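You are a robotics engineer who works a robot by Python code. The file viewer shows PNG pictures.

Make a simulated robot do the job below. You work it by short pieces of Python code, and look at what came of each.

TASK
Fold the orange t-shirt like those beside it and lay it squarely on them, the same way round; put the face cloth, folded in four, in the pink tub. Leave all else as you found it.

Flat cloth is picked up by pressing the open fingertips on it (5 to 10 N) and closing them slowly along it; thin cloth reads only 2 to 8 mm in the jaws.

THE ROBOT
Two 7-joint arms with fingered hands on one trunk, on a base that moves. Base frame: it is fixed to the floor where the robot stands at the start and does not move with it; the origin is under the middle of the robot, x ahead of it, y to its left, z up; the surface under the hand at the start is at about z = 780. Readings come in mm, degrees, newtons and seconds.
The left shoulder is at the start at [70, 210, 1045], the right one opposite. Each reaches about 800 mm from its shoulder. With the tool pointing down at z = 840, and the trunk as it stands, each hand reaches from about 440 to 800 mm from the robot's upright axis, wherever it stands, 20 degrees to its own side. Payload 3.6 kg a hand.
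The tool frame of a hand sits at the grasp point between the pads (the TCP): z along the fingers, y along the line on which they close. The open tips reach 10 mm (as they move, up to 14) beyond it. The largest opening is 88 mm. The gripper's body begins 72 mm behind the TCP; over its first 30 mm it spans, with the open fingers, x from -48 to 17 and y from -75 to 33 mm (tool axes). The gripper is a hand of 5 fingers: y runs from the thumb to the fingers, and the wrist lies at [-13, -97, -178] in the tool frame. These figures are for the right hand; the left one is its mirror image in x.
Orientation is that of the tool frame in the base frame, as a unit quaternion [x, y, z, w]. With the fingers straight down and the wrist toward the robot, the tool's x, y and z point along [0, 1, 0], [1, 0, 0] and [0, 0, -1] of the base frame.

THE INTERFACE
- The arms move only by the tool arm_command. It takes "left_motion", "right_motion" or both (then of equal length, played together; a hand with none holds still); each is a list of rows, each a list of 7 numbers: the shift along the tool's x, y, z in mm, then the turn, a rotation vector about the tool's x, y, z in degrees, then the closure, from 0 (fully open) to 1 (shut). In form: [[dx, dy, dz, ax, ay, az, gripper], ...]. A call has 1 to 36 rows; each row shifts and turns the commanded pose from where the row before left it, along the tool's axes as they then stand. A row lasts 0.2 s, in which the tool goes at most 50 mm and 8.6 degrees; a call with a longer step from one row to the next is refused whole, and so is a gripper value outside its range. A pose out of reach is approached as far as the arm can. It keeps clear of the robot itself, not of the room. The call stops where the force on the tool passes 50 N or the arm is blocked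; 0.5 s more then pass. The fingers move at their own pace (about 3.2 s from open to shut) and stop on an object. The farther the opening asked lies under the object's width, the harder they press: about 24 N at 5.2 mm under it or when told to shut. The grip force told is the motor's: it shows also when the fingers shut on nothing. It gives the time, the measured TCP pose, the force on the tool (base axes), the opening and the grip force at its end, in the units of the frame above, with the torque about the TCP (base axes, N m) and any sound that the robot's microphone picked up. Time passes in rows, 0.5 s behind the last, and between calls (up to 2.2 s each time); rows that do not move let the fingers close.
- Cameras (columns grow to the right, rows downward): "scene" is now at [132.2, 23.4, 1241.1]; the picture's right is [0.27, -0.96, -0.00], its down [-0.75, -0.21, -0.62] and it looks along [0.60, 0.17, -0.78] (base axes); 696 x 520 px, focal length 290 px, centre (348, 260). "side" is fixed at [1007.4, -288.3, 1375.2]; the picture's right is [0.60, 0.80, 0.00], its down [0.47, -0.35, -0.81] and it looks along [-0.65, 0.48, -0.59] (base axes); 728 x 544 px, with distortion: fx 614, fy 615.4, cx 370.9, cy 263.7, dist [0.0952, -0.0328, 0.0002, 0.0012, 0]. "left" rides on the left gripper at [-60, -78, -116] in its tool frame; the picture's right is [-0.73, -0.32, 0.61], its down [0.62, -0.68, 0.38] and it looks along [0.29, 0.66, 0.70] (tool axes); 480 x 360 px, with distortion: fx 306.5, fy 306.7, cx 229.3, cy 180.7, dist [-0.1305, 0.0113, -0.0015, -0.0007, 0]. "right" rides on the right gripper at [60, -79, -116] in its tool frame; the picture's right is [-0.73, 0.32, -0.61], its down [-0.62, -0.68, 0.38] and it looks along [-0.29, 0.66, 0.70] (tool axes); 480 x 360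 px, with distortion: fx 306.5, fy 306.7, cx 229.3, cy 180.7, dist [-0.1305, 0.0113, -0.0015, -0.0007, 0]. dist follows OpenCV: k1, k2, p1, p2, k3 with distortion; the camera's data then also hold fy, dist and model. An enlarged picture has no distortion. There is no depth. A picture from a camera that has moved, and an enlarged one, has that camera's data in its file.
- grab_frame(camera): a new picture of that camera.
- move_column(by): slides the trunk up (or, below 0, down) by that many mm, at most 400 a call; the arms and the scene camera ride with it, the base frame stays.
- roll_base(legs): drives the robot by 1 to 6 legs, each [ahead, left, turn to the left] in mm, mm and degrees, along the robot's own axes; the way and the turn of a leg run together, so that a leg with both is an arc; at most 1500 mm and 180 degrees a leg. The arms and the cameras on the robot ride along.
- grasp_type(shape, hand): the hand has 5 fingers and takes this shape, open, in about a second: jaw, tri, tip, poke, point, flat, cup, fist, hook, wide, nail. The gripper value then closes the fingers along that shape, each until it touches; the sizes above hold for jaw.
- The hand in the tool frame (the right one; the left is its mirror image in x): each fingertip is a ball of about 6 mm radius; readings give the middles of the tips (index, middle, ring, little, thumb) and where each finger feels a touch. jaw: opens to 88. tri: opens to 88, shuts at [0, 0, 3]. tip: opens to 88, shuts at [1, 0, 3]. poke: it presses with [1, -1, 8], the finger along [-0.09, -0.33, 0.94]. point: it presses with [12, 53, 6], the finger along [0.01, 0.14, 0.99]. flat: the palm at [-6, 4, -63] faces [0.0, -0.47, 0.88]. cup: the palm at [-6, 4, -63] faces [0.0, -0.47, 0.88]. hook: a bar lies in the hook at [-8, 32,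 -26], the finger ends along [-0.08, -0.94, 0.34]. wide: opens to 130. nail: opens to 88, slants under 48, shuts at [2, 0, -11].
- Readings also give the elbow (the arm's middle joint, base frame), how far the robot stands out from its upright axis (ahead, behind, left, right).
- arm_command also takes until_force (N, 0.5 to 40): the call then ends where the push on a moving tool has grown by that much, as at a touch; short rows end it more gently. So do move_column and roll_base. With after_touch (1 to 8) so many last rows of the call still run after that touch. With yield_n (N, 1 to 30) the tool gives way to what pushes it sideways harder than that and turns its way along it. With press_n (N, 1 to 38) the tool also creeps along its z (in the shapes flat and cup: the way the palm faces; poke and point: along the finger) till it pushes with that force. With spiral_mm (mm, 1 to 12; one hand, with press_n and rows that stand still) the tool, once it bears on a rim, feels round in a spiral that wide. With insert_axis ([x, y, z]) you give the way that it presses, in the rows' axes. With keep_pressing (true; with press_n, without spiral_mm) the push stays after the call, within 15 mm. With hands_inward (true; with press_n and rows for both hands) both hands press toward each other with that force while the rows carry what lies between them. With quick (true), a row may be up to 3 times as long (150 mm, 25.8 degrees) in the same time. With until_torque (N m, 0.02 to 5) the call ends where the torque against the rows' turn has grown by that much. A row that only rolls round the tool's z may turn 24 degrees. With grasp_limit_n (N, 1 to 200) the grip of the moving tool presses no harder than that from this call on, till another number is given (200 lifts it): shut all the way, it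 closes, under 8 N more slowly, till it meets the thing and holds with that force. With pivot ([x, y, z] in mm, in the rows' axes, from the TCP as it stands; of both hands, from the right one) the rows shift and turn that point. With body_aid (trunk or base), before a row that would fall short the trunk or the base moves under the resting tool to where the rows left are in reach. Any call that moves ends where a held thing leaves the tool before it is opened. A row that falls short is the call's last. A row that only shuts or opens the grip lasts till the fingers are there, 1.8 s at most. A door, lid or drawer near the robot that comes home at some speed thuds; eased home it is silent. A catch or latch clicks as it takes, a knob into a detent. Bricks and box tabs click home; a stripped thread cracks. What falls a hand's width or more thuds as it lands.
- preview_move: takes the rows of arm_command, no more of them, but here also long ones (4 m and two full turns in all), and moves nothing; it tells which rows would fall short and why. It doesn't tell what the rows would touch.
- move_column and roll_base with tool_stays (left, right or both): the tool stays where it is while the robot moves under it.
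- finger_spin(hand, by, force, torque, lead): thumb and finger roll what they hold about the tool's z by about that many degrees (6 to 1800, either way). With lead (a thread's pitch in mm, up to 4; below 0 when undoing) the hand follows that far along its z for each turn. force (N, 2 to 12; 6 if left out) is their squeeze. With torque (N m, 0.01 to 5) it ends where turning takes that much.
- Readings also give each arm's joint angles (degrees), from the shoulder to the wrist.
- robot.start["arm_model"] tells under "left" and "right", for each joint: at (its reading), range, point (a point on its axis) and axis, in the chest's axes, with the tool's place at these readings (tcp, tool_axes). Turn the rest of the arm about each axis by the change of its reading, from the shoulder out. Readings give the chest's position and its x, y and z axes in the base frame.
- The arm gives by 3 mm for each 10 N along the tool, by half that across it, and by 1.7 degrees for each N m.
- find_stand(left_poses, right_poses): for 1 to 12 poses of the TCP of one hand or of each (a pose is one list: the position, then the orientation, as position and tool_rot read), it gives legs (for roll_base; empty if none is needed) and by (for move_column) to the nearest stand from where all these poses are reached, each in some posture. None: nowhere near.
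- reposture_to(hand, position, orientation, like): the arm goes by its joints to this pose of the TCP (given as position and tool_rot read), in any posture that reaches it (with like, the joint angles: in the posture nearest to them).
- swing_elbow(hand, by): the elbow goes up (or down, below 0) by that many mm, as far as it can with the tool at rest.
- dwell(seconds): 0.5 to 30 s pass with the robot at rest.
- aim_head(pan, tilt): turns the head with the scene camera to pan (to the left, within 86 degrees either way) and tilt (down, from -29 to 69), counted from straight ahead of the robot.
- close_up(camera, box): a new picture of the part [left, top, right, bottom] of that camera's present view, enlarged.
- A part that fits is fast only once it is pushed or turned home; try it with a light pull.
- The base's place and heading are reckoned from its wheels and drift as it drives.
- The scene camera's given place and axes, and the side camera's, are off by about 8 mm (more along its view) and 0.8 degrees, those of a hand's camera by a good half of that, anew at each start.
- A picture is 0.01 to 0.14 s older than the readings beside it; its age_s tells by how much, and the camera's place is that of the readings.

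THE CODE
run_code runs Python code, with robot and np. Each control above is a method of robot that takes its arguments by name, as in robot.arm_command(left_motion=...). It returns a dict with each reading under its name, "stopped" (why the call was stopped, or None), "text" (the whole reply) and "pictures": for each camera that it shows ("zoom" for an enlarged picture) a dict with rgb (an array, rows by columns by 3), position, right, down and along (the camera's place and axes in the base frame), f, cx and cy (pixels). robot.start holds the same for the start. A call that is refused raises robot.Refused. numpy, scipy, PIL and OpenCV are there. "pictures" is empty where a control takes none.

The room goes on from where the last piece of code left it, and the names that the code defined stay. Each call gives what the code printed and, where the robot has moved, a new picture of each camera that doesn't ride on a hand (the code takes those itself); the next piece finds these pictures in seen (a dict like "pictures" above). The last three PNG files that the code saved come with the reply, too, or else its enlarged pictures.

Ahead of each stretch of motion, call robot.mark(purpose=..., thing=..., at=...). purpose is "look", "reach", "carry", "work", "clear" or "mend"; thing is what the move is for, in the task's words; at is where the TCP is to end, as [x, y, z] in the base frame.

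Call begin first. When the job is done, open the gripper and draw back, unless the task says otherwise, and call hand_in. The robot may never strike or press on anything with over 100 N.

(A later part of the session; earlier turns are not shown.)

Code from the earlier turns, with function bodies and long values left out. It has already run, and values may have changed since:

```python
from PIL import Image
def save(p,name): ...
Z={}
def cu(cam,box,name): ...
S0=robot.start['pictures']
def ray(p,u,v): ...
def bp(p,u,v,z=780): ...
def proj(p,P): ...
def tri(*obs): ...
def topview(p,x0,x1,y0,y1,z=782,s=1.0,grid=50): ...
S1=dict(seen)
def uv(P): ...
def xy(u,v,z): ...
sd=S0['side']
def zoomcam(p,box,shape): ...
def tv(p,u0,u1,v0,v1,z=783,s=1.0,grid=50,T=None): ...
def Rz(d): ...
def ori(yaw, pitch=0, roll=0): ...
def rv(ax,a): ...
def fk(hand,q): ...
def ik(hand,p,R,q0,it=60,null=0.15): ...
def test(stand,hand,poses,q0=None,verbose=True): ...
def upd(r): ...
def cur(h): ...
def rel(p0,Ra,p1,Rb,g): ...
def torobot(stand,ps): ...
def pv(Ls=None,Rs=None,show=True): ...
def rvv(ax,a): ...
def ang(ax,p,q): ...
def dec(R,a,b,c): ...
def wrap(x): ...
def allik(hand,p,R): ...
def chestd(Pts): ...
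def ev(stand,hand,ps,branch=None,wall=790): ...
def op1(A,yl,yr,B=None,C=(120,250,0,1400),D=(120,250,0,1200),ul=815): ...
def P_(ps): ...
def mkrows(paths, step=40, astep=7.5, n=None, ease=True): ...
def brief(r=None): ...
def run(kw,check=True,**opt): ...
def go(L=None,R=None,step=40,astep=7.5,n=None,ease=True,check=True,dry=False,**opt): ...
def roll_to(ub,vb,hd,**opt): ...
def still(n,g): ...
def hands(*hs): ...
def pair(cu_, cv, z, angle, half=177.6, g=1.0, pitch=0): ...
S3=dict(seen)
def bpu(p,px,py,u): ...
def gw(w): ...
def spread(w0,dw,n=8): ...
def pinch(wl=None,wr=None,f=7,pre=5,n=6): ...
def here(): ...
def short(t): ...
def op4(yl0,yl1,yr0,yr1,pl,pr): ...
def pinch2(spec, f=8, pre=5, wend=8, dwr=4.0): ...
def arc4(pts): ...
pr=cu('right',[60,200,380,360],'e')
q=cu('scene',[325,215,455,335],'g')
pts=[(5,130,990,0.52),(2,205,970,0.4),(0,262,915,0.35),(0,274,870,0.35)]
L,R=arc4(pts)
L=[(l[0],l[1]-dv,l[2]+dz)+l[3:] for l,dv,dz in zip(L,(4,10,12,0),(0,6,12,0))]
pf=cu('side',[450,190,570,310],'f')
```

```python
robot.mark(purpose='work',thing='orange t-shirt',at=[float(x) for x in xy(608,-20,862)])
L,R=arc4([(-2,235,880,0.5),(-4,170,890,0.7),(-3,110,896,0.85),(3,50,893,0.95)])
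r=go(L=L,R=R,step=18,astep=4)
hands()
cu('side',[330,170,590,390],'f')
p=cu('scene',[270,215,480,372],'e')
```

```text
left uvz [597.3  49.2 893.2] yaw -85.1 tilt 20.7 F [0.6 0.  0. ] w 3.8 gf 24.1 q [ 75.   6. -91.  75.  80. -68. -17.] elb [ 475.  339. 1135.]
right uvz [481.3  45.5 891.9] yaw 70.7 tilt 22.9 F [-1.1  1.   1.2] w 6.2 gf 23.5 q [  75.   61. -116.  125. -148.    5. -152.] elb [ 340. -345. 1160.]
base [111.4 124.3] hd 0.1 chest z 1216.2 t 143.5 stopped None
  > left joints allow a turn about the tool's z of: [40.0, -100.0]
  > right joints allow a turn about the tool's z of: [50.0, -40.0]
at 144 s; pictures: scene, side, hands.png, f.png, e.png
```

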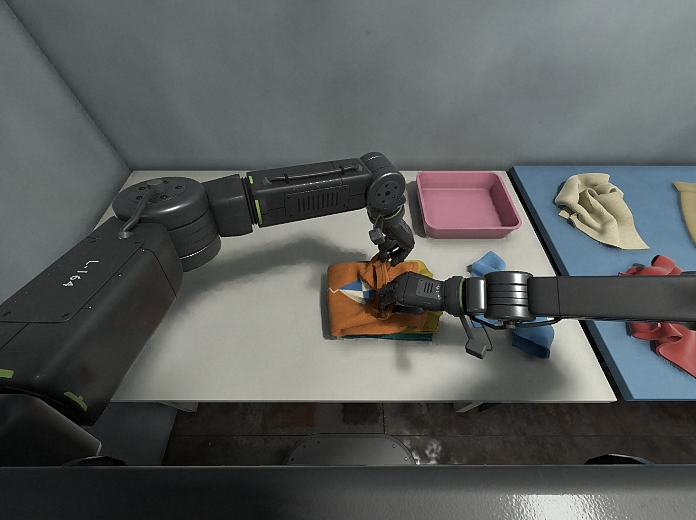

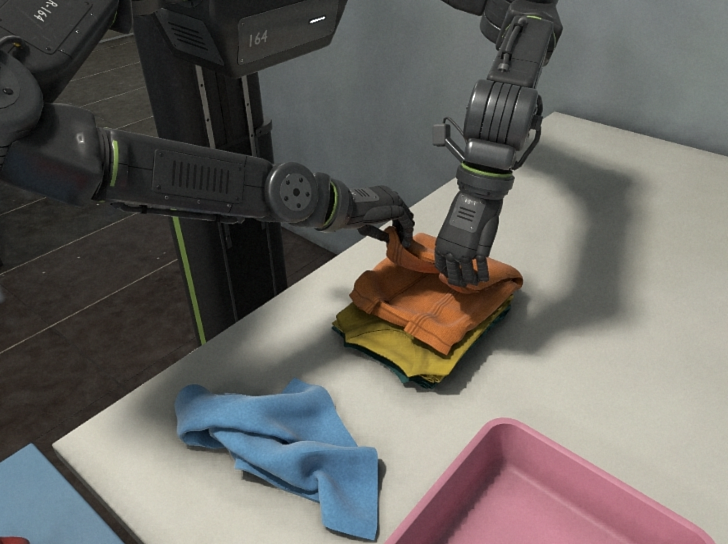

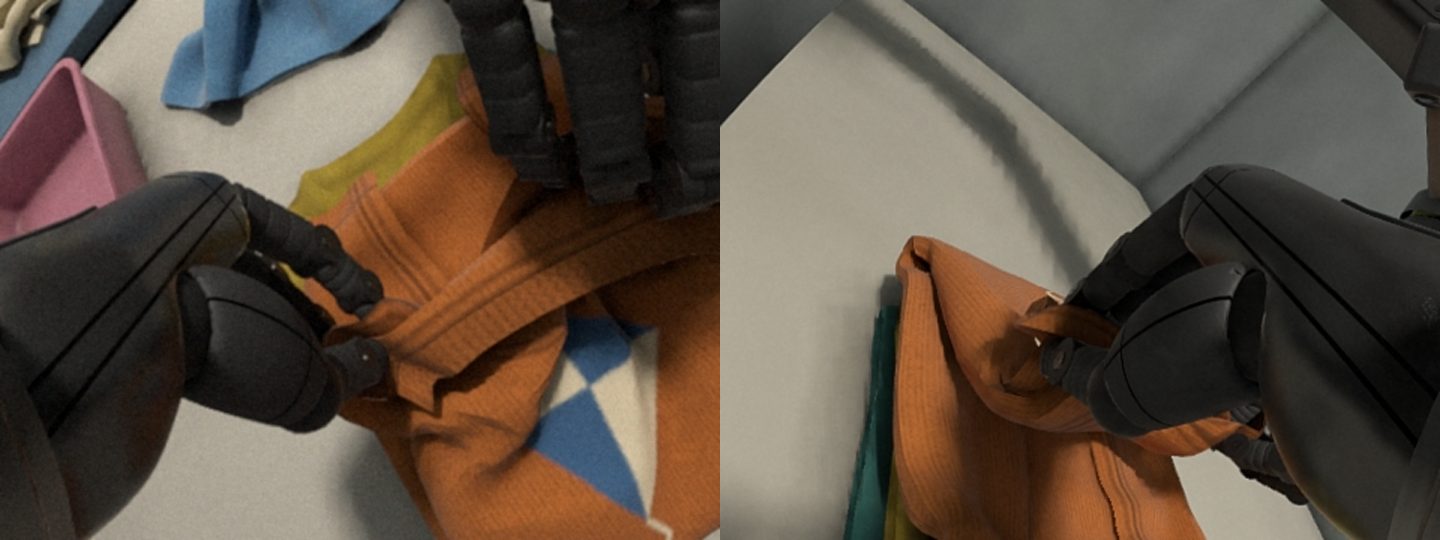

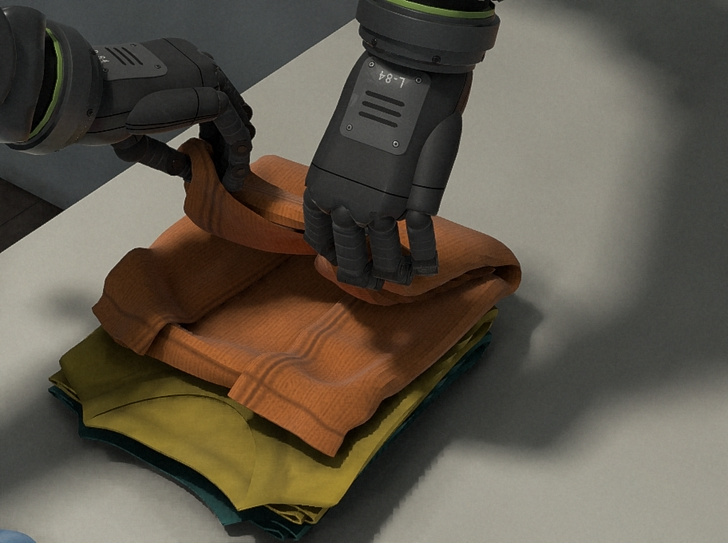

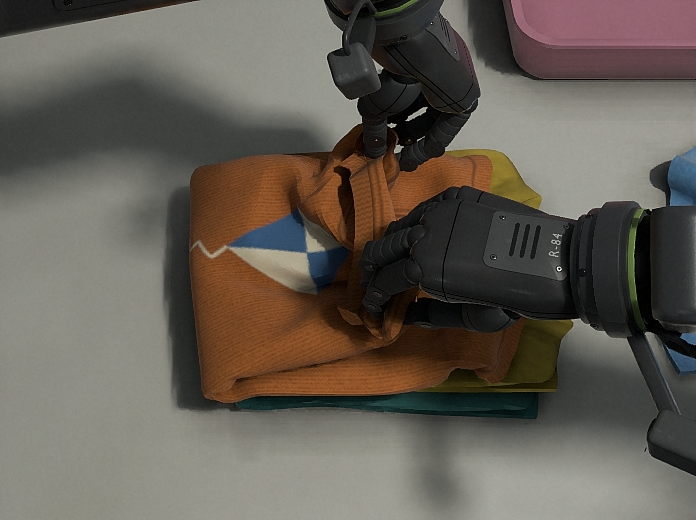

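```python
print('fold now',uv(bp(p,191,200,845)),uv(bp(p,203,380,845)))
robot.mark(purpose='work',thing='orange t-shirt',at=[float(x) for x in xy(612,-20,866)])
r=go(L=[(607,5,885,-85,-22,1),(613,-20,867,-85,-22,1)],R=[(487,1,885,70,24,1),(490,-24,869,70,24,1)],step=12,astep=4)
hands()
cu('side',[320,200,560,390],'f')
p=cu('scene',[300,225,480,360],'e'); Image.fromarray(tv(p,420,680,-120,200,z=845,s=2.3,grid=20)).save('g.png')
print('fold now',)
```

```text
fold now [589.1 168.4 845. ] [460.1 155.7 845. ]
left uvz [613.  -19.5 867.1] yaw -85.0 tilt 22.3 F [-0.4  0.1  0.2] w 3.8 gf 23.9 q [ 72. -12. -90.  49.  80. -67. -25.] elb [ 458.  243. 1125.]
right uvz [490.  -24.1 869.2] yaw 70.0 tilt 23.9 F [-0.4  1.1  1.3] w 6.2 gf 23.9 q [  86.   66. -133.  118. -150.  -12. -152.] elb [ 321. -360. 1188.]
base [111.4 124.3] hd 0.1 chest z 1216.2 t 145.8 stopped None
  > left joints allow a turn about the tool's z of: [10.0, -80.0]
  > right joints allow a turn about the tool's z of: [10.0, -20.0]
fold now
at 146 s; pictures: scene, side, f.png, e.png, g.png
```

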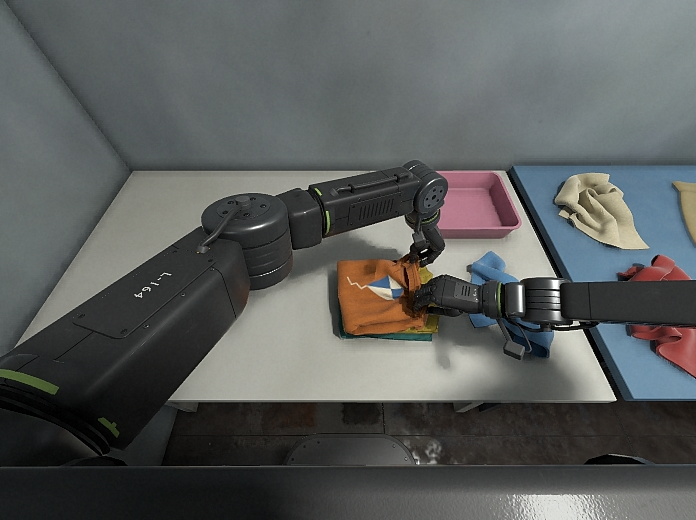

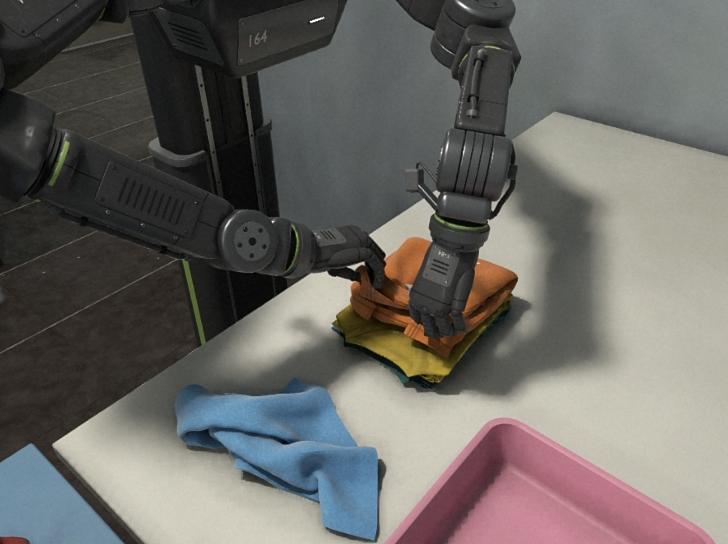

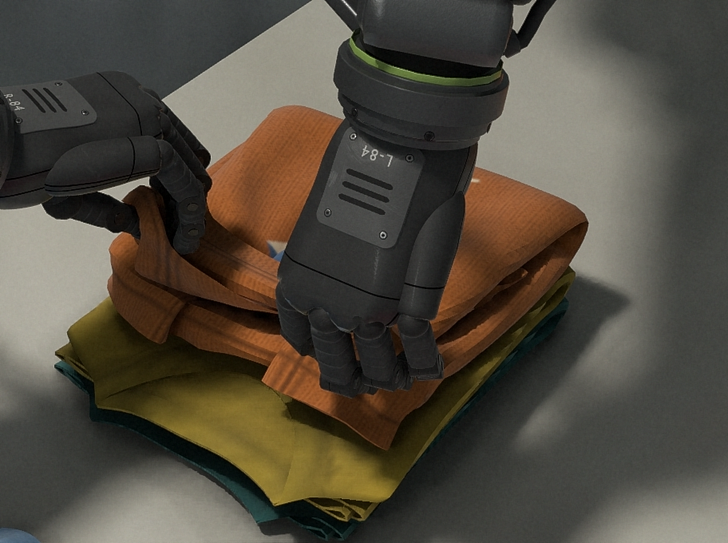

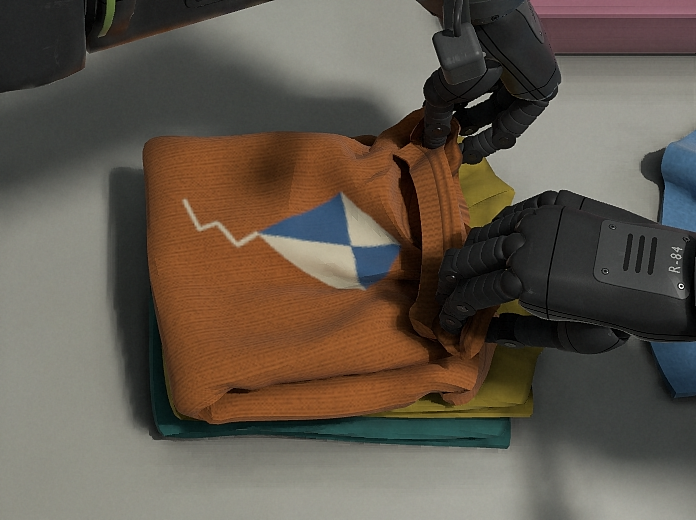

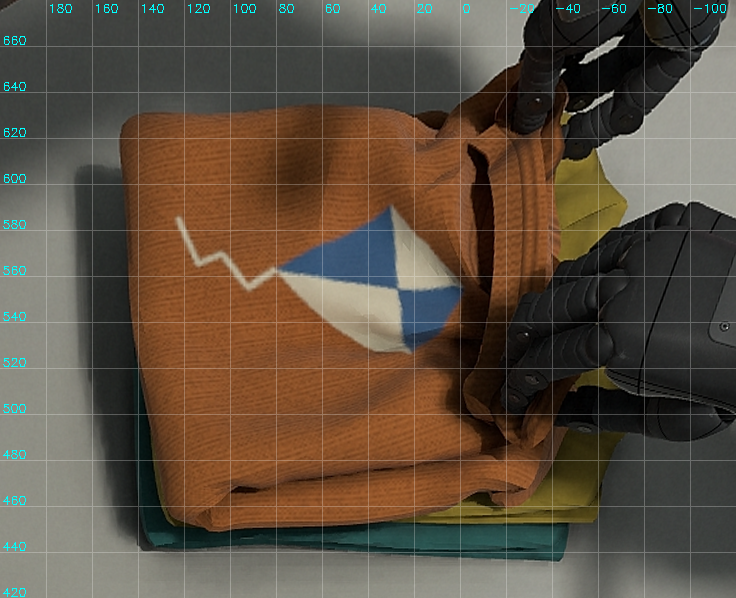

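```python
robot.mark(purpose='work',thing='orange t-shirt',at=[float(x) for x in xy(612,-32,862)])
r=go(L=[(612,-32,863,-85,-22,1)],R=[(483,-26,867,70,24,1)],n=4)
robot.mark(purpose='clear',thing='orange t-shirt',at=[float(x) for x in xy(612,-30,905)])
r=go(L=[(612,-41,868,-83,-14,gw(26)),(610,-42,885,-80,-5,gw(30)),(606,-15,910,-75,0,gw(20))],R=[(480,-34,872,66,14,gw(28)),(480,-34,888,62,5,gw(30)),(486,-10,910,60,0,gw(20))],n=11,ease=False)
hands()
cu('side',[320,215,550,390],'f')
p=cu('scene',[300,225,480,360],'e')
```

```text
left uvz [612.5 -32.2 862.9] yaw -85.0 tilt 21.9 F [-1.8  0.4  0.4] w 3.8 gf 24.6 q [ 71. -15. -90.  44.  81. -67. -27.] elb [ 453.  228. 1123.]
right uvz [483.4 -26.3 867. ] yaw 70.0 tilt 23.9 F [1.6 2.  1. ] w 6.2 gf 24.0 q [  86.   67. -133.  119. -150.  -11. -153.] elb [ 316. -363. 1186.]
base [111.4 124.3] hd 0.1 chest z 1216.2 t 147.0 stopped None
  > left joints allow a turn about the tool's z of: [10.0, -70.0]
  > right joints allow a turn about the tool's z of: [10.0, -20.0]
left uvz [605.6 -16.  910.3] yaw -75.0 tilt 0.2 F [0.5 0.1 0.1] w 21.3 gf 0.0 q [ 70.   8. -86.  79.  74. -50.  -6.] elb [ 468.  347. 1114.]
right uvz [485.1 -10.5 909.4] yaw 60.1 tilt 0.4 F [ 0.  -0.6 -0.2] w 17.7 gf 0.0 q [ 102.   59. -133.  132. -130.   27. -148.] elb [ 357. -339. 1233.]
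base [111.4 124.3] hd 0.1 chest z 1217.1 t 149.8 stopped None
  > left joints allow a turn about the tool's z of: [60.0, -90.0]
  > right joints allow a turn about the tool's z of: [60.0, -10.0]
at 150 s; pictures: scene, side, hands.png, f.png, e.png
```

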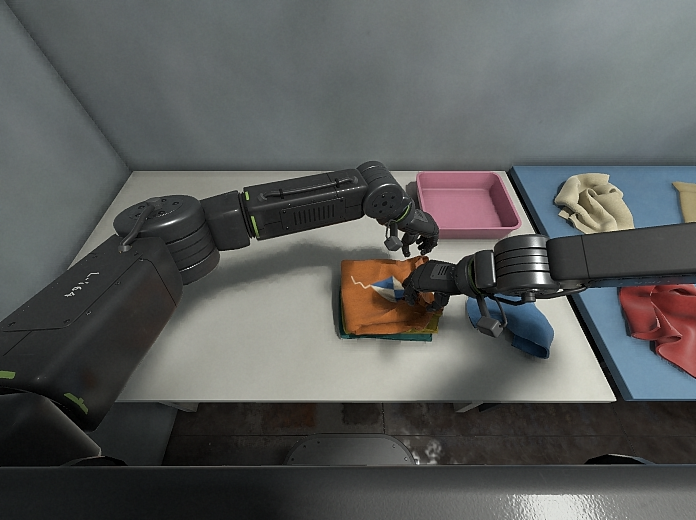

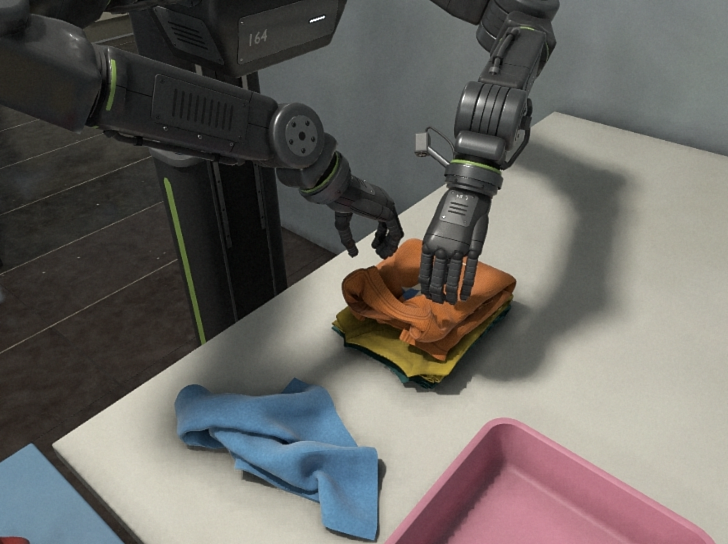

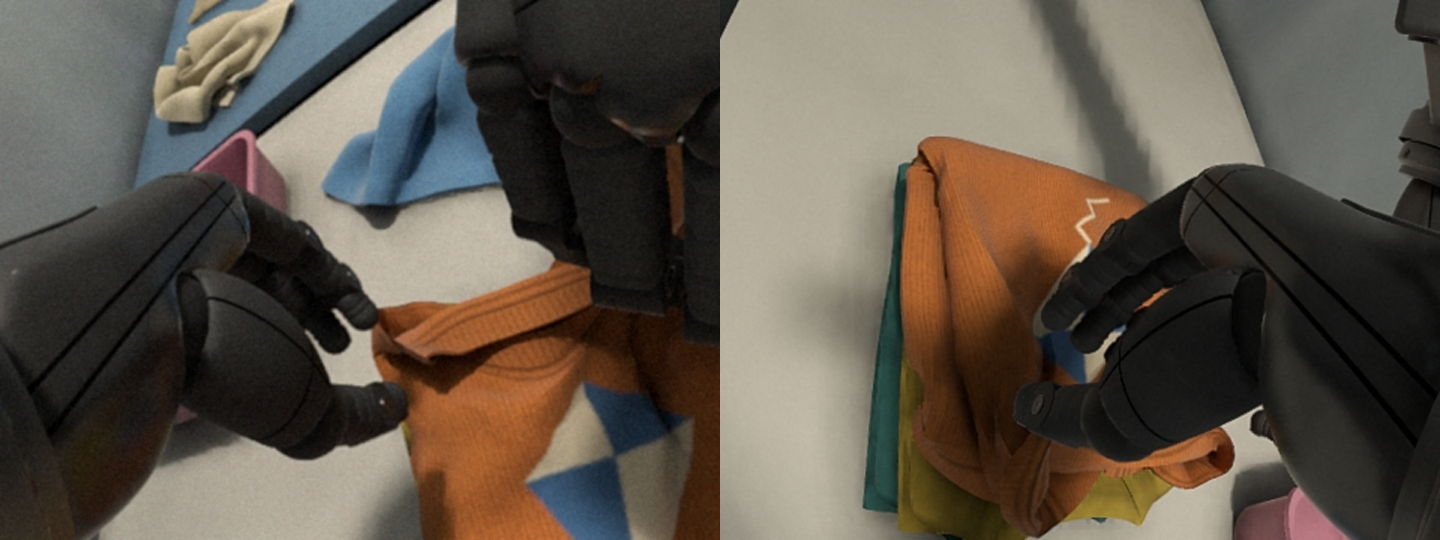

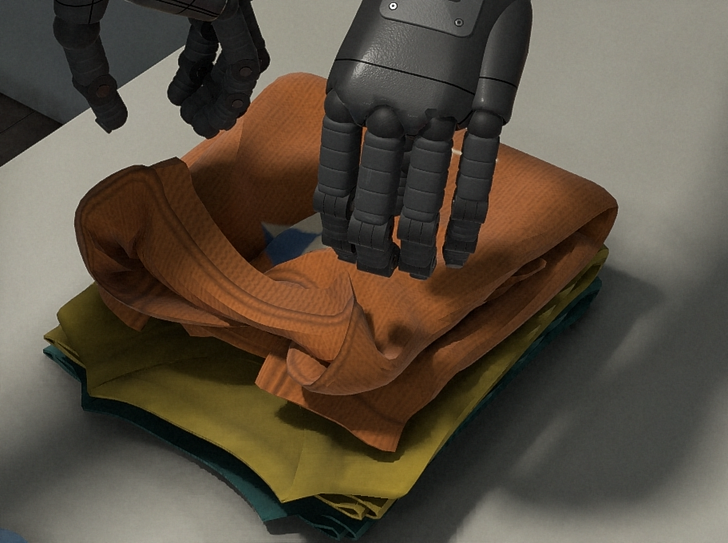

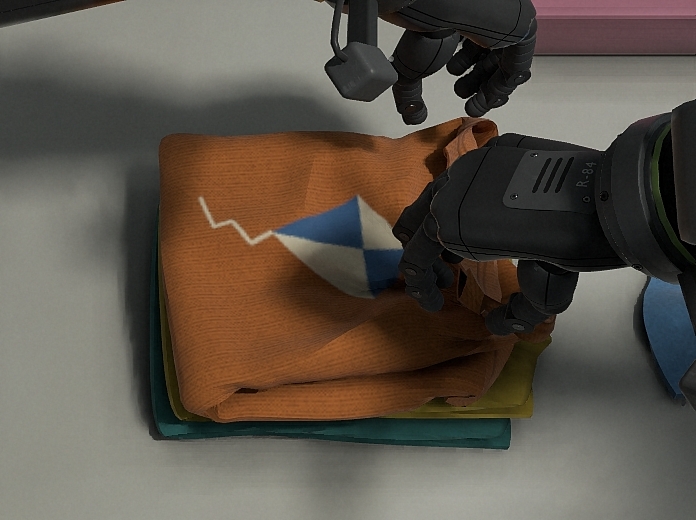

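```python
robot.mark(purpose='work',thing='orange t-shirt',at=[float(x) for x in xy(606,-85,853)])
Lp=[(603,12,885,-75,0,0.95),(603,8,867,-75,0,0.95),(604,-28,865,-75,0,0.95),(606,-58,859,-72,0,0.95),(607,-88,851,-70,0,0.95),(607,-100,875,-68,0,0.95),(612,-70,925,-65,0,0.9)]
Rp=[(492,16,888,58,0,0.95),(492,12,869,56,0,0.95),(493,-26,868,52,0,0.95),(494,-58,861,48,0,0.95),(495,-90,852,44,0,0.95),(495,-104,875,42,0,0.95),(490,-130,925,38,0,0.9)]
r=go(L=Lp,R=Rp,step=13,astep=4)
hands()
cu('side',[320,215,550,390],'f')
p=cu('scene',[300,225,480,360],'e')
```

```text
left uvz [612.2 -68.8 924.9] yaw -65.2 tilt 0.1 F [-0.1 -0.2 -0.1] w 8.8 gf 0.1 q [ 72.  -1. -87.  72.  66. -51.  10.] elb [ 470.  296. 1124.]
right uvz [ 490.5 -128.7  925.4] yaw 38.1 tilt 0.3 F [-0.2 -0.3 -0.6] w 7.8 gf 0.1 q [  94.   86. -120.  134. -122.   36. -158.] elb [ 228. -392. 1205.]
base [111.4 124.3] hd 0.1 chest z 1216.3 t 154.9 stopped None
  > left joints allow a turn about the tool's z of: [50.0, -80.0]
  > right joints allow a turn about the tool's z of: [70.0, 0.0]
at 155 s; pictures: scene, side, hands.png, f.png, e.png
```

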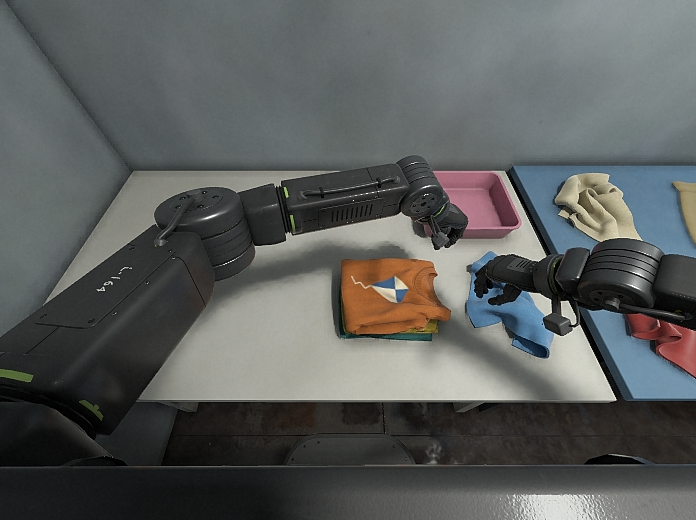

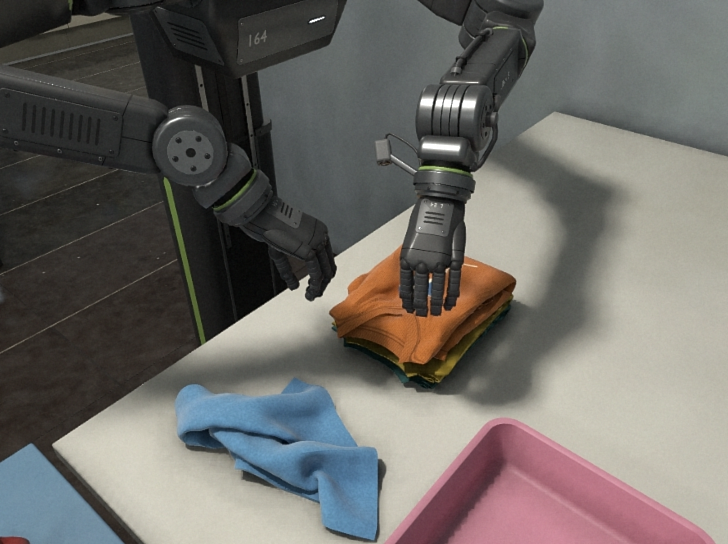

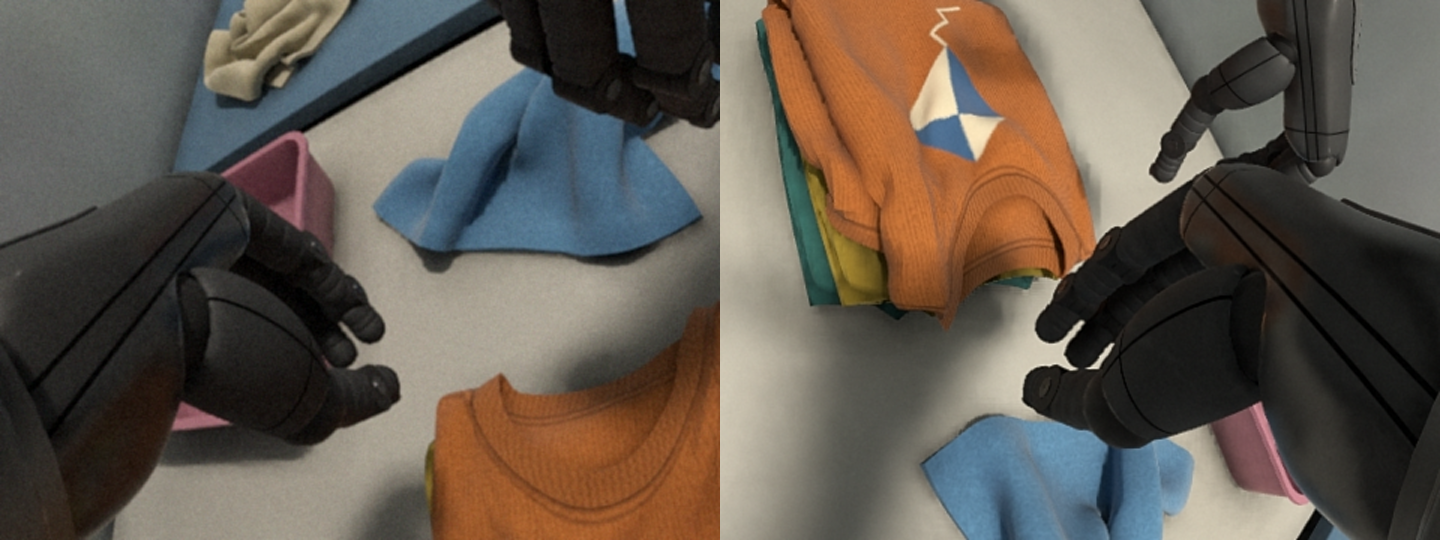

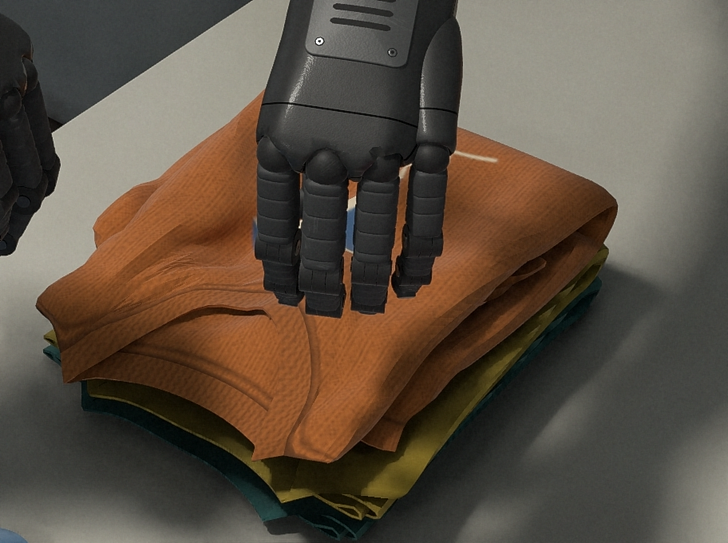

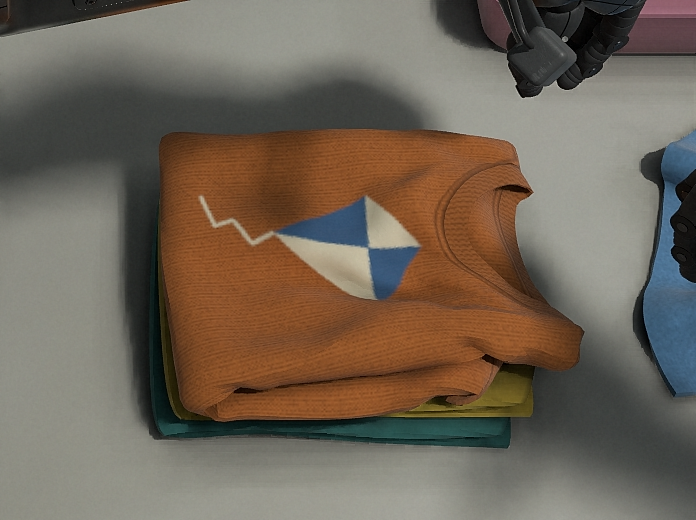

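```python
pf=Z['f']; hr=Z['hright']
for n,o in dict(kite_top=((p,420,245),(hr,(975-720)/1.5,161/1.5)),kite_bot=((p,276,234),(hr,(946-720)/1.5,47/1.5)),kite_far=((p,366,196),(hr,(1004-720)/1.5,118/1.5)),tail=((p,201,196),(hr,(959-720)/1.5,8/1.5)),tail_s=((p,201,196),(pf,496,160)),neck_far=((p,533,191),(pf,254,458)),sh_far=((p,514,146),(pf,330,460)),sh_near=((p,578,364),(pf,37,305)),neck_near=((pf,65,381),(hr,(948-720)/1.5,328/1.5)),hem_near=((p,450,403),(hr,(838-720)/1.5,222/1.5))).items():
    X,res=tri(*o); print(n,uv(X),res)
Image.fromarray(np.hstack([tv(p,420,680,-120,180,z=850,s=2.3,grid=20),tv(hr,420,680,-120,180,z=850,s=2.3,grid=20)])).save('g.png')
```

```text
kite_top [546.8  -9.5 855.5] [1.8 1.8]
kite_bot [552.4  71.2 859.6] [1. 1.]
kite_far [576.3  18.9 860.4] [1.6 1.6]
tail [577.9 113.2 858. ] [1.4 1.4]
tail_s [579.2 114.1 861.1] [1.8 1.8]
neck_far [596.4 -85.3 838.3] [1.4 1.4]
sh_far [624.  -75.6 847. ] [2.5 2.5]
sh_near [480.3 -84.6 852.3] [2. 2.]
neck_near [507.1 -94.3 832.8] [0.4 0.4]
hem_near [471.9 -23.5 819.4] [1.6 1.6]
at 155 s; pictures: g.png
```

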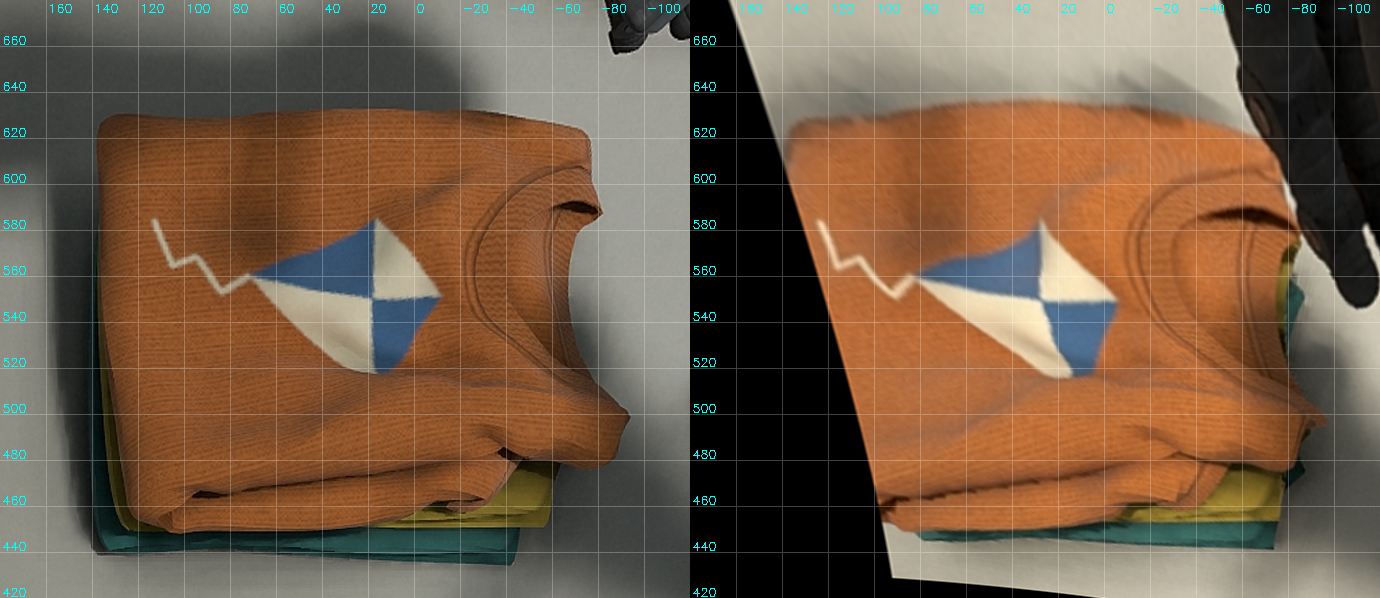

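```python
pc=cu('side',[160,360,400,544],'c2'); hl=Z['hleft']; hr=Z['hright']
for n,o in dict(c1=((pc,405,55),(hl,702/1.5,214/1.5),(hr,(922-720)/1.5,464/1.5)),c3=((pc,645,533),(hl,374/1.5,207/1.5)),bump=((pc,652,267),(hl,440/1.5,250/1.5))).items():
    X,res=tri(*o); print(n,uv(X),res)
print('c1',uv(bp(pc,405,55,785)),'c3',uv(bp(pc,645,533,785)),'c4',uv(bp(pc,230,322,790)),uv(bp(pc,495,490,785)))
s=S3['scene']
# tub from the earlier free view + side
print('rim near-left',[ (uv(x[0]),x[1]) for x in [tri((s,447,229),(sd,503,420)),tri((S0['scene'],393,168),(sd,503,420))]])
pt=cu('scene',[405,160,535,257],'tub')
for z in (850,):
    print([uv(bp(s,*q,z)) for q in [(437,170),(520,170),(544,225),(446,228)]])
print('bottom',[uv(bp(s,*q,780)) for q in [(449,236),(524,236)]])
for z in (200,250,300): print('base',z,[uv(bp(s,*q,z))-np.array([101.9,182.5,0]) for q in [(350,434),(305,438),(288,464),(398,438),(416,464)]])
print('foot',uv(bp(s,468,410,0)),uv(bp(s,480,411,0)),uv(bp(S1['scene'],325,433,0)),uv(bp(S1['scene'],343,408,0)))
Image.fromarray(np.hstack([tv(pc,400,780,-400,-80,z=795,s=1.8,grid=20),tv(S3['scene'],400,780,-400,-80,z=795,s=1.8,grid=20)])).save('g.png')
hands()
```

```text
c1 [ 486.3 -153.8  792.5] [2.3 2.5 1.1]
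c3 [ 696.5 -250.   783.4] [0.8 0.8]
bump [ 635.9 -176.5  800.4] [1.7 1.7]
c1 [ 478.3 -149.6  785. ] c3 [ 696.4 -251.2  785. ] c4 [ 528.1 -288.1  790. ] [ 647.  -272.1  785. ]
rim near-left [(array([733.7, -74.9, 830.9]), array([1.2, 1.2])), (array([736.5, -86.1, 840.4]), array([4., 4.]))]
[array([947. , -81.7, 850. ]), array([ 947.8, -329.1,  850. ]), array([ 730.1, -317.2,  850. ]), array([719.3, -65. , 850. ])]
bottom [array([750.9, -98.9, 780. ]), array([ 751.5, -308.4,  780. ])]
base 200 [array([212.4,  -8.1, 200. ]), array([200. , 151.6, 200. ]), array([124.4, 202.9, 200. ]), array([ 200.5, -178.5,  200. ]), array([ 125. , -232.5,  200. ])]
base 250 [array([209.1,  -7.8, 250. ]), array([197.1, 145.4, 250. ]), array([124.7, 194.6, 250. ]), array([ 197.6, -171.1,  250. ]), array([ 125.3, -222.8,  250. ])]
base 300 [array([205.7,  -7.4, 300. ]), array([194.3, 139.1, 300. ]), array([125. , 186.2, 300. ]), array([ 194.8, -163.7,  300. ]), array([ 125.6, -213.2,  300. ])]
foot [ 418.2 -339.9    0. ] [ 414.4 -391.1    0. ] [ 419.  -331.7    0. ] [ 423.2 -447.1    0. ]
at 155 s; pictures: tub.png, g.png, hands.png
```

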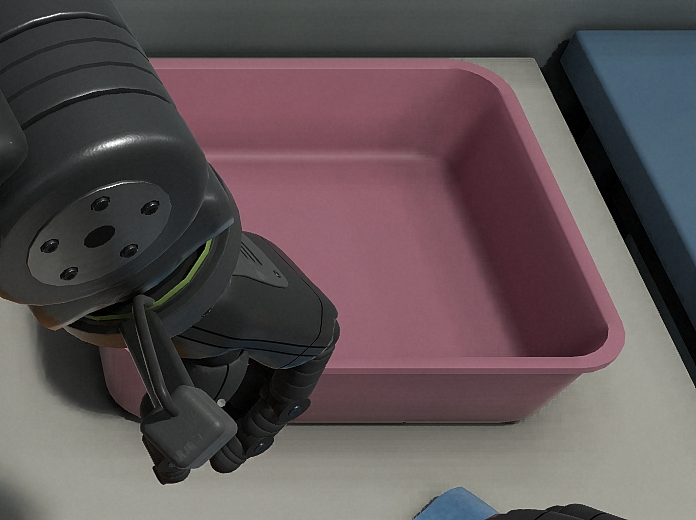

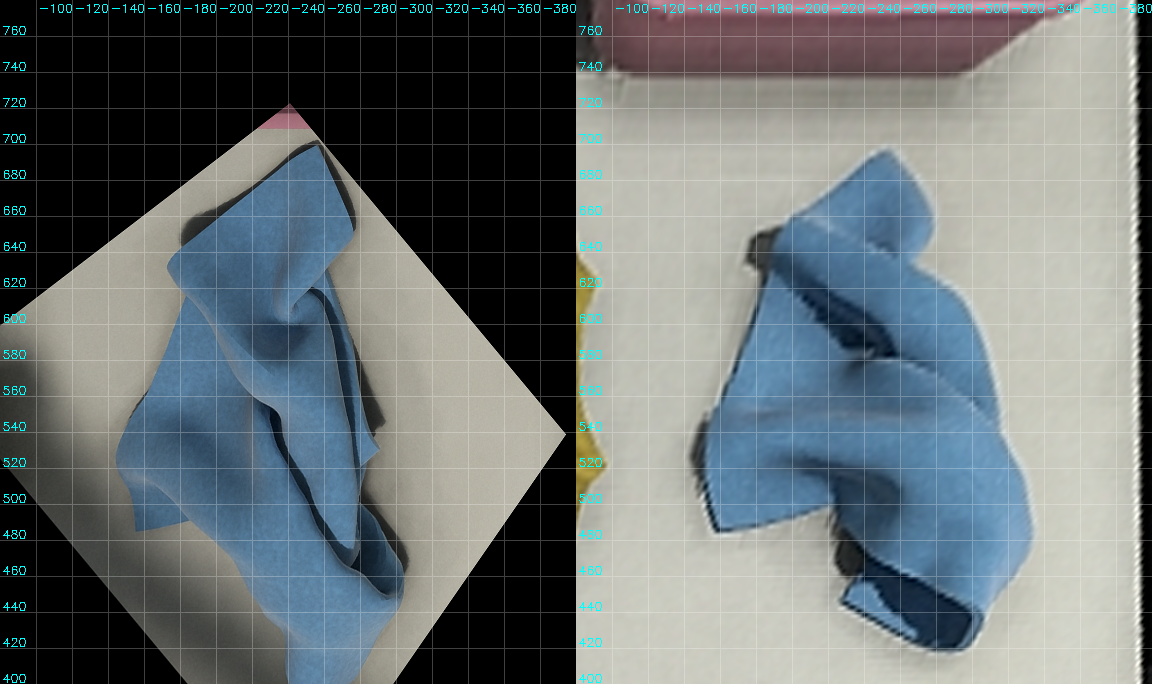

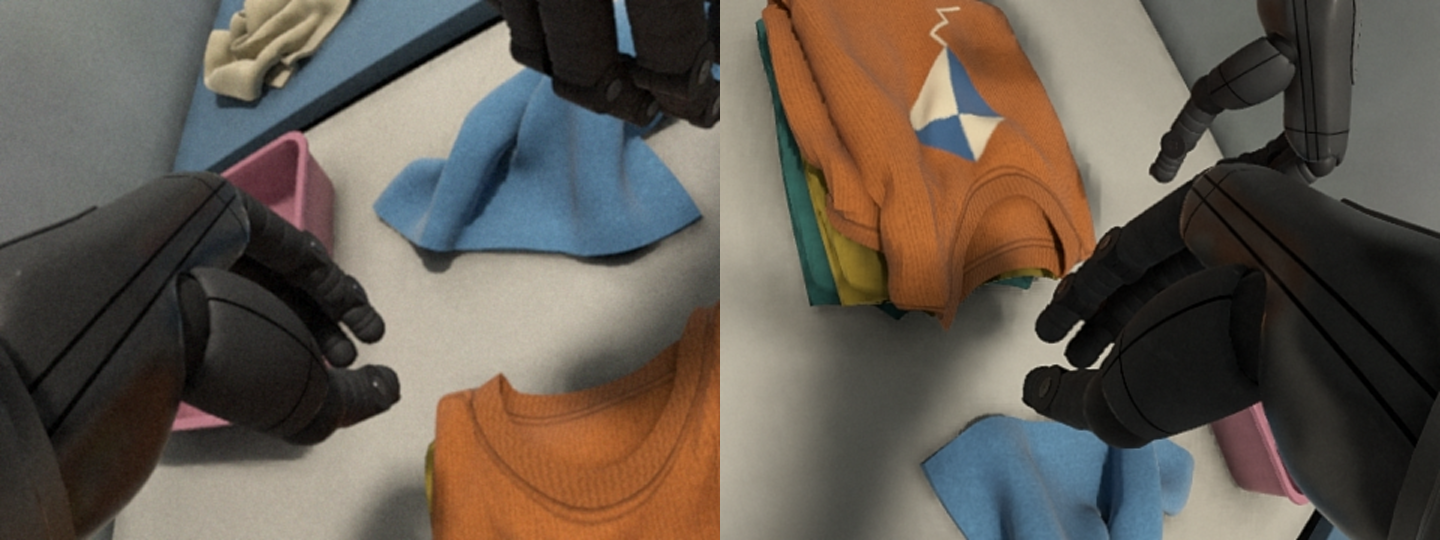

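```python
H=here()
def fc(C,yl=-55,yr0=5,yr1=50,un=410,uf=635):
    L=[(514,-174,850,yl),(514,-174,791,yl),(un,-175,810,yl),(un,-175,810,yl),(un,-175,950,yl),(un,-170,1080,yl),(un,-300,920,yl),(un,-175,800,yl)]
    R=[(600,-330,900,yr0),(600,-330,900,yr0),(630,-240,850,yr0),(630,-240,791,yr0),(uf,-190,950,yr1),(uf,-170,1080,yr1),(uf,-300,920,yr1),(uf,-175,800,yr1)]
    return [(C,x) for x in L],[(C,x) for x in R]
for C in [(70,-190,0,1216),(70,-150,0,1216),(70,-230,0,1216),(70,-240,15,1216),(90,-280,20,1216),(40,-200,0,1216)]:
    for yr1 in (35,55):
        print(C,yr1,short(pv(*fc(C,yr1=yr1),show=False)))
```

```text
(70, -190, 0, 1216) 35 every row is in reach
(70, -190, 0, 1216) 55 right hand would fall short: row 7, 8 (row 7: joint 7 at its end (1 is at the shoulder) short by 164.0 mm and 1.0 degrees
(70, -150, 0, 1216) 35 every row is in reach
(70, -150, 0, 1216) 55 right hand would fall short: row 5, 6, 7, 8 (row 5: joint 7 at its end (1 is at the shoulder) short by 5.0 mm and 2.0 degrees
(70, -230, 0, 1216) 35 left hand would fall short: row 6 (row 6: joint 4 at its end (1 is at the shoulder) short by 76.0 mm and 0.0 degrees
(70, -230, 0, 1216) 55 left hand would fall short: row 6 (row 6: joint 4 at its end (1 is at the shoulder) short by 76.0 mm and 0.0 degrees | right hand would fall short: row 7, 8 (row 7: joint 7 at its end (1 is at the shoulder) short by 88.0 mm and 0.0 degrees
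(70, -240, 15, 1216) 35 every row is in reach
(70, -240, 15, 1216) 55 every row is in reach
(90, -280, 20, 1216) 35 every row is in reach
(90, -280, 20, 1216) 55 every row is in reach
(40, -200, 0, 1216) 35 every row is in reach
(40, -200, 0, 1216) 55 right hand would fall short: row 5, 6, 7, 8 (row 5: joint 7 at its end (1 is at the shoulder) short by 11.0 mm and 3.0 degrees
at 155 s; pictures: scene, side
```

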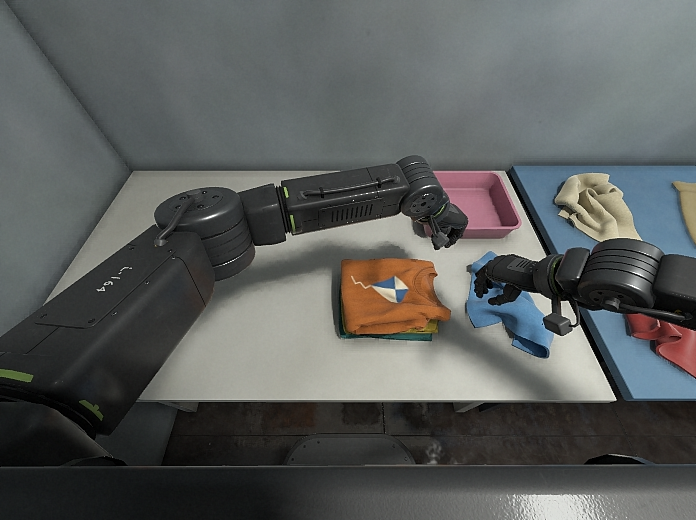

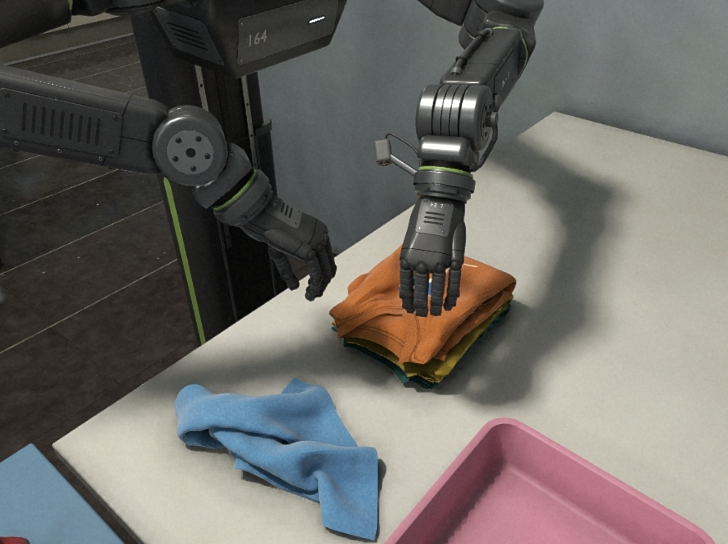

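```python
robot.mark(purpose='reach',thing='face cloth',at=[float(x) for x in xy(512,-175,795)])
r=roll_to(72,-232,15,tool_stays='left')
r=go(L=[(540,-150,900,-58,0,gw(40)),(513,-176,838,-50,0,gw(46))],R=[(540,-385,925,35,0,gw(25)),(590,-370,915,10,0,gw(44))],step=25)
hands()
p=cu('scene',[255,225,425,352],'e')
```

```text
left uvz [614.2 -74.5 925.1] yaw -64.3 tilt 0.2 F [ 0.2 -0.8  0.4] w 8.8 gf 0.0 q [ 69.  25. -77.  74.  93. -58. -39.] elb [ 320.  150. 1120.]
right uvz [ 506.3 -385.   925.3] yaw 53.3 tilt 0.3 F [ 0.1 -0.8 -0.4] w 7.8 gf 0.1 q [  94.   86. -120.  134. -122.   36. -159.] elb [ 320. -708. 1205.]
base [  70.2 -242.6] hd 15.4 chest z 1216.5 t 162.8 stopped None
left uvz [ 512.5 -176.1  838.1] yaw -50.0 tilt 0.0 F [-0.2  0.2  0.7] w 45.1 gf 0.0 q [ 57.  25. -87. 100.  50. -48.  14.] elb [ 292.  144. 1060.]
right uvz [ 590.  -370.3  915.3] yaw 9.9 tilt 0.3 F [ 0.  -0.3 -0.3] w 42.5 gf 0.1 q [  87.   68. -112.  126. -146.   60.  -97.] elb [ 399. -657. 1197.]
base [  70.2 -242.5] hd 15.4 chest z 1216.0 t 165.2 stopped None
  > left joints allow a turn about the tool's z of: [110.0, -50.0]
  > right joints allow a turn about the tool's z of: [120.0, -40.0]
at 165 s; pictures: scene, side, hands.png, e.png
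```

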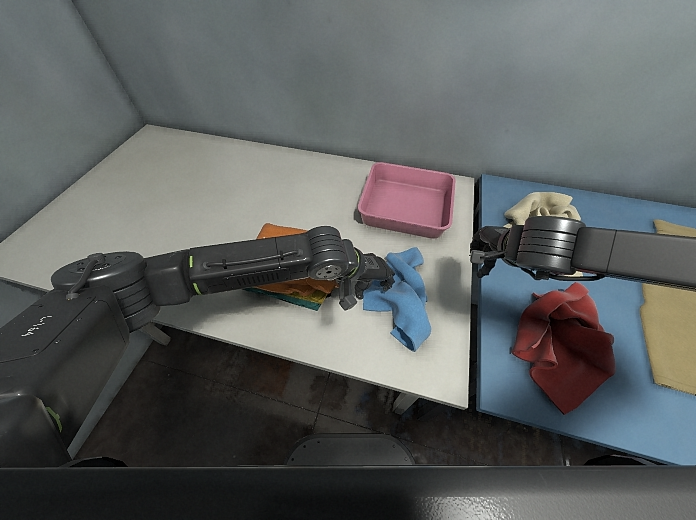

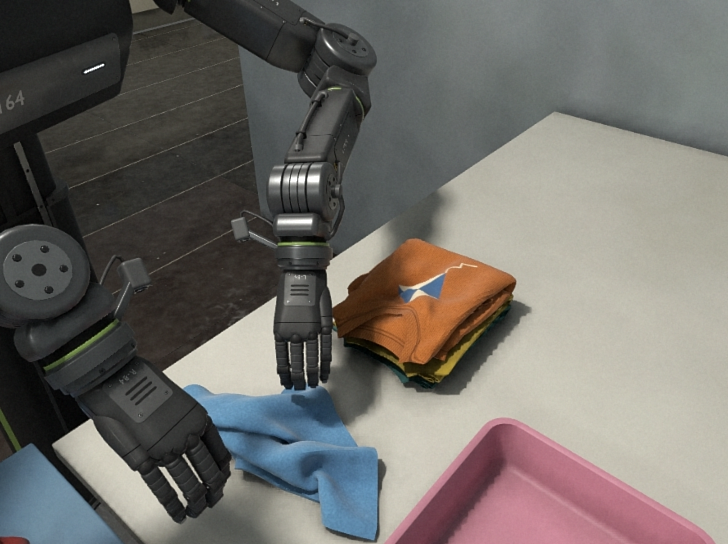

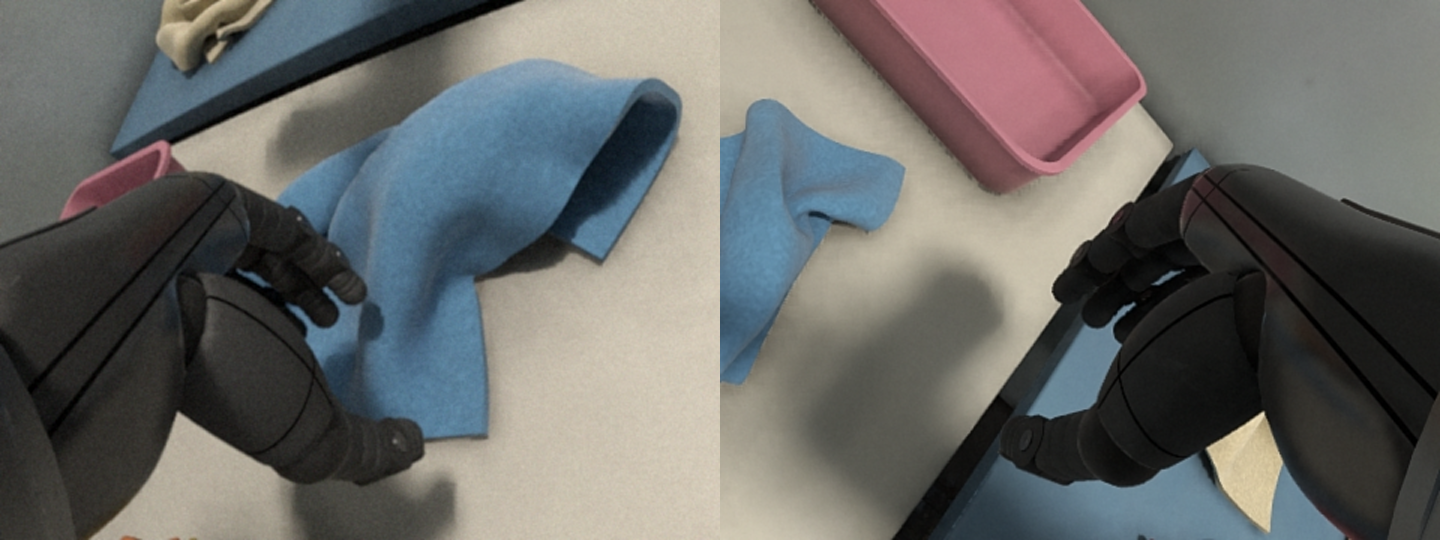

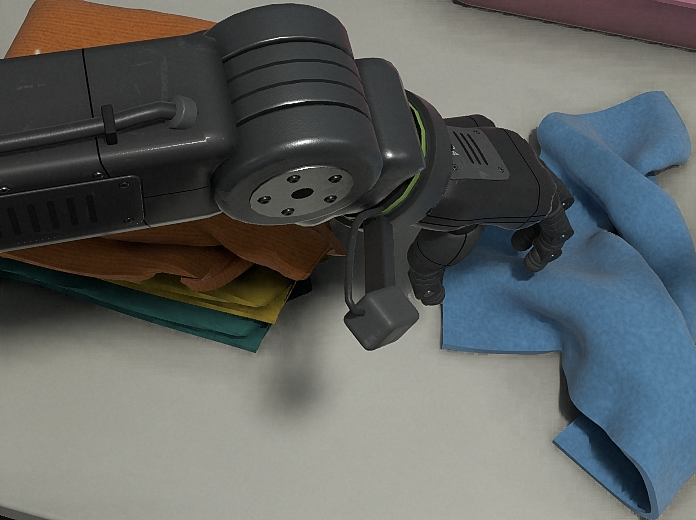

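```python
hl=Z['hleft']; hr=Z['hright']; s=seen['scene']; S5=dict(seen)
for n,o in dict(c1=((p,441,349),(hl,487/1.5,437/1.5)),c2=((p,554,440),(hl,602/1.5,262/1.5)),c3=((p,663,92),(hr,(905-720)/1.5,168/1.5))).items():
    X,res=tri(*o); print(n,uv(X),res)
pt=cu('scene',[345,155,465,245],'tub')
Image.fromarray(np.hstack([tv(hl,440,600,-260,-100,z=790,s=3.5,grid=20),tv(hr,600,760,-340,-180,z=785,s=3.5,grid=20)])).save('g.png')
```

```text
c1 [ 498.1 -162.6  759.2] [1.8 1.8]
c2 [ 454.4 -236.5  772.3] [2.6 2.6]
c3 [ 689.5 -261.1  803.6] [0.2 0.2]
at 165 s; pictures: tub.png, g.png
```

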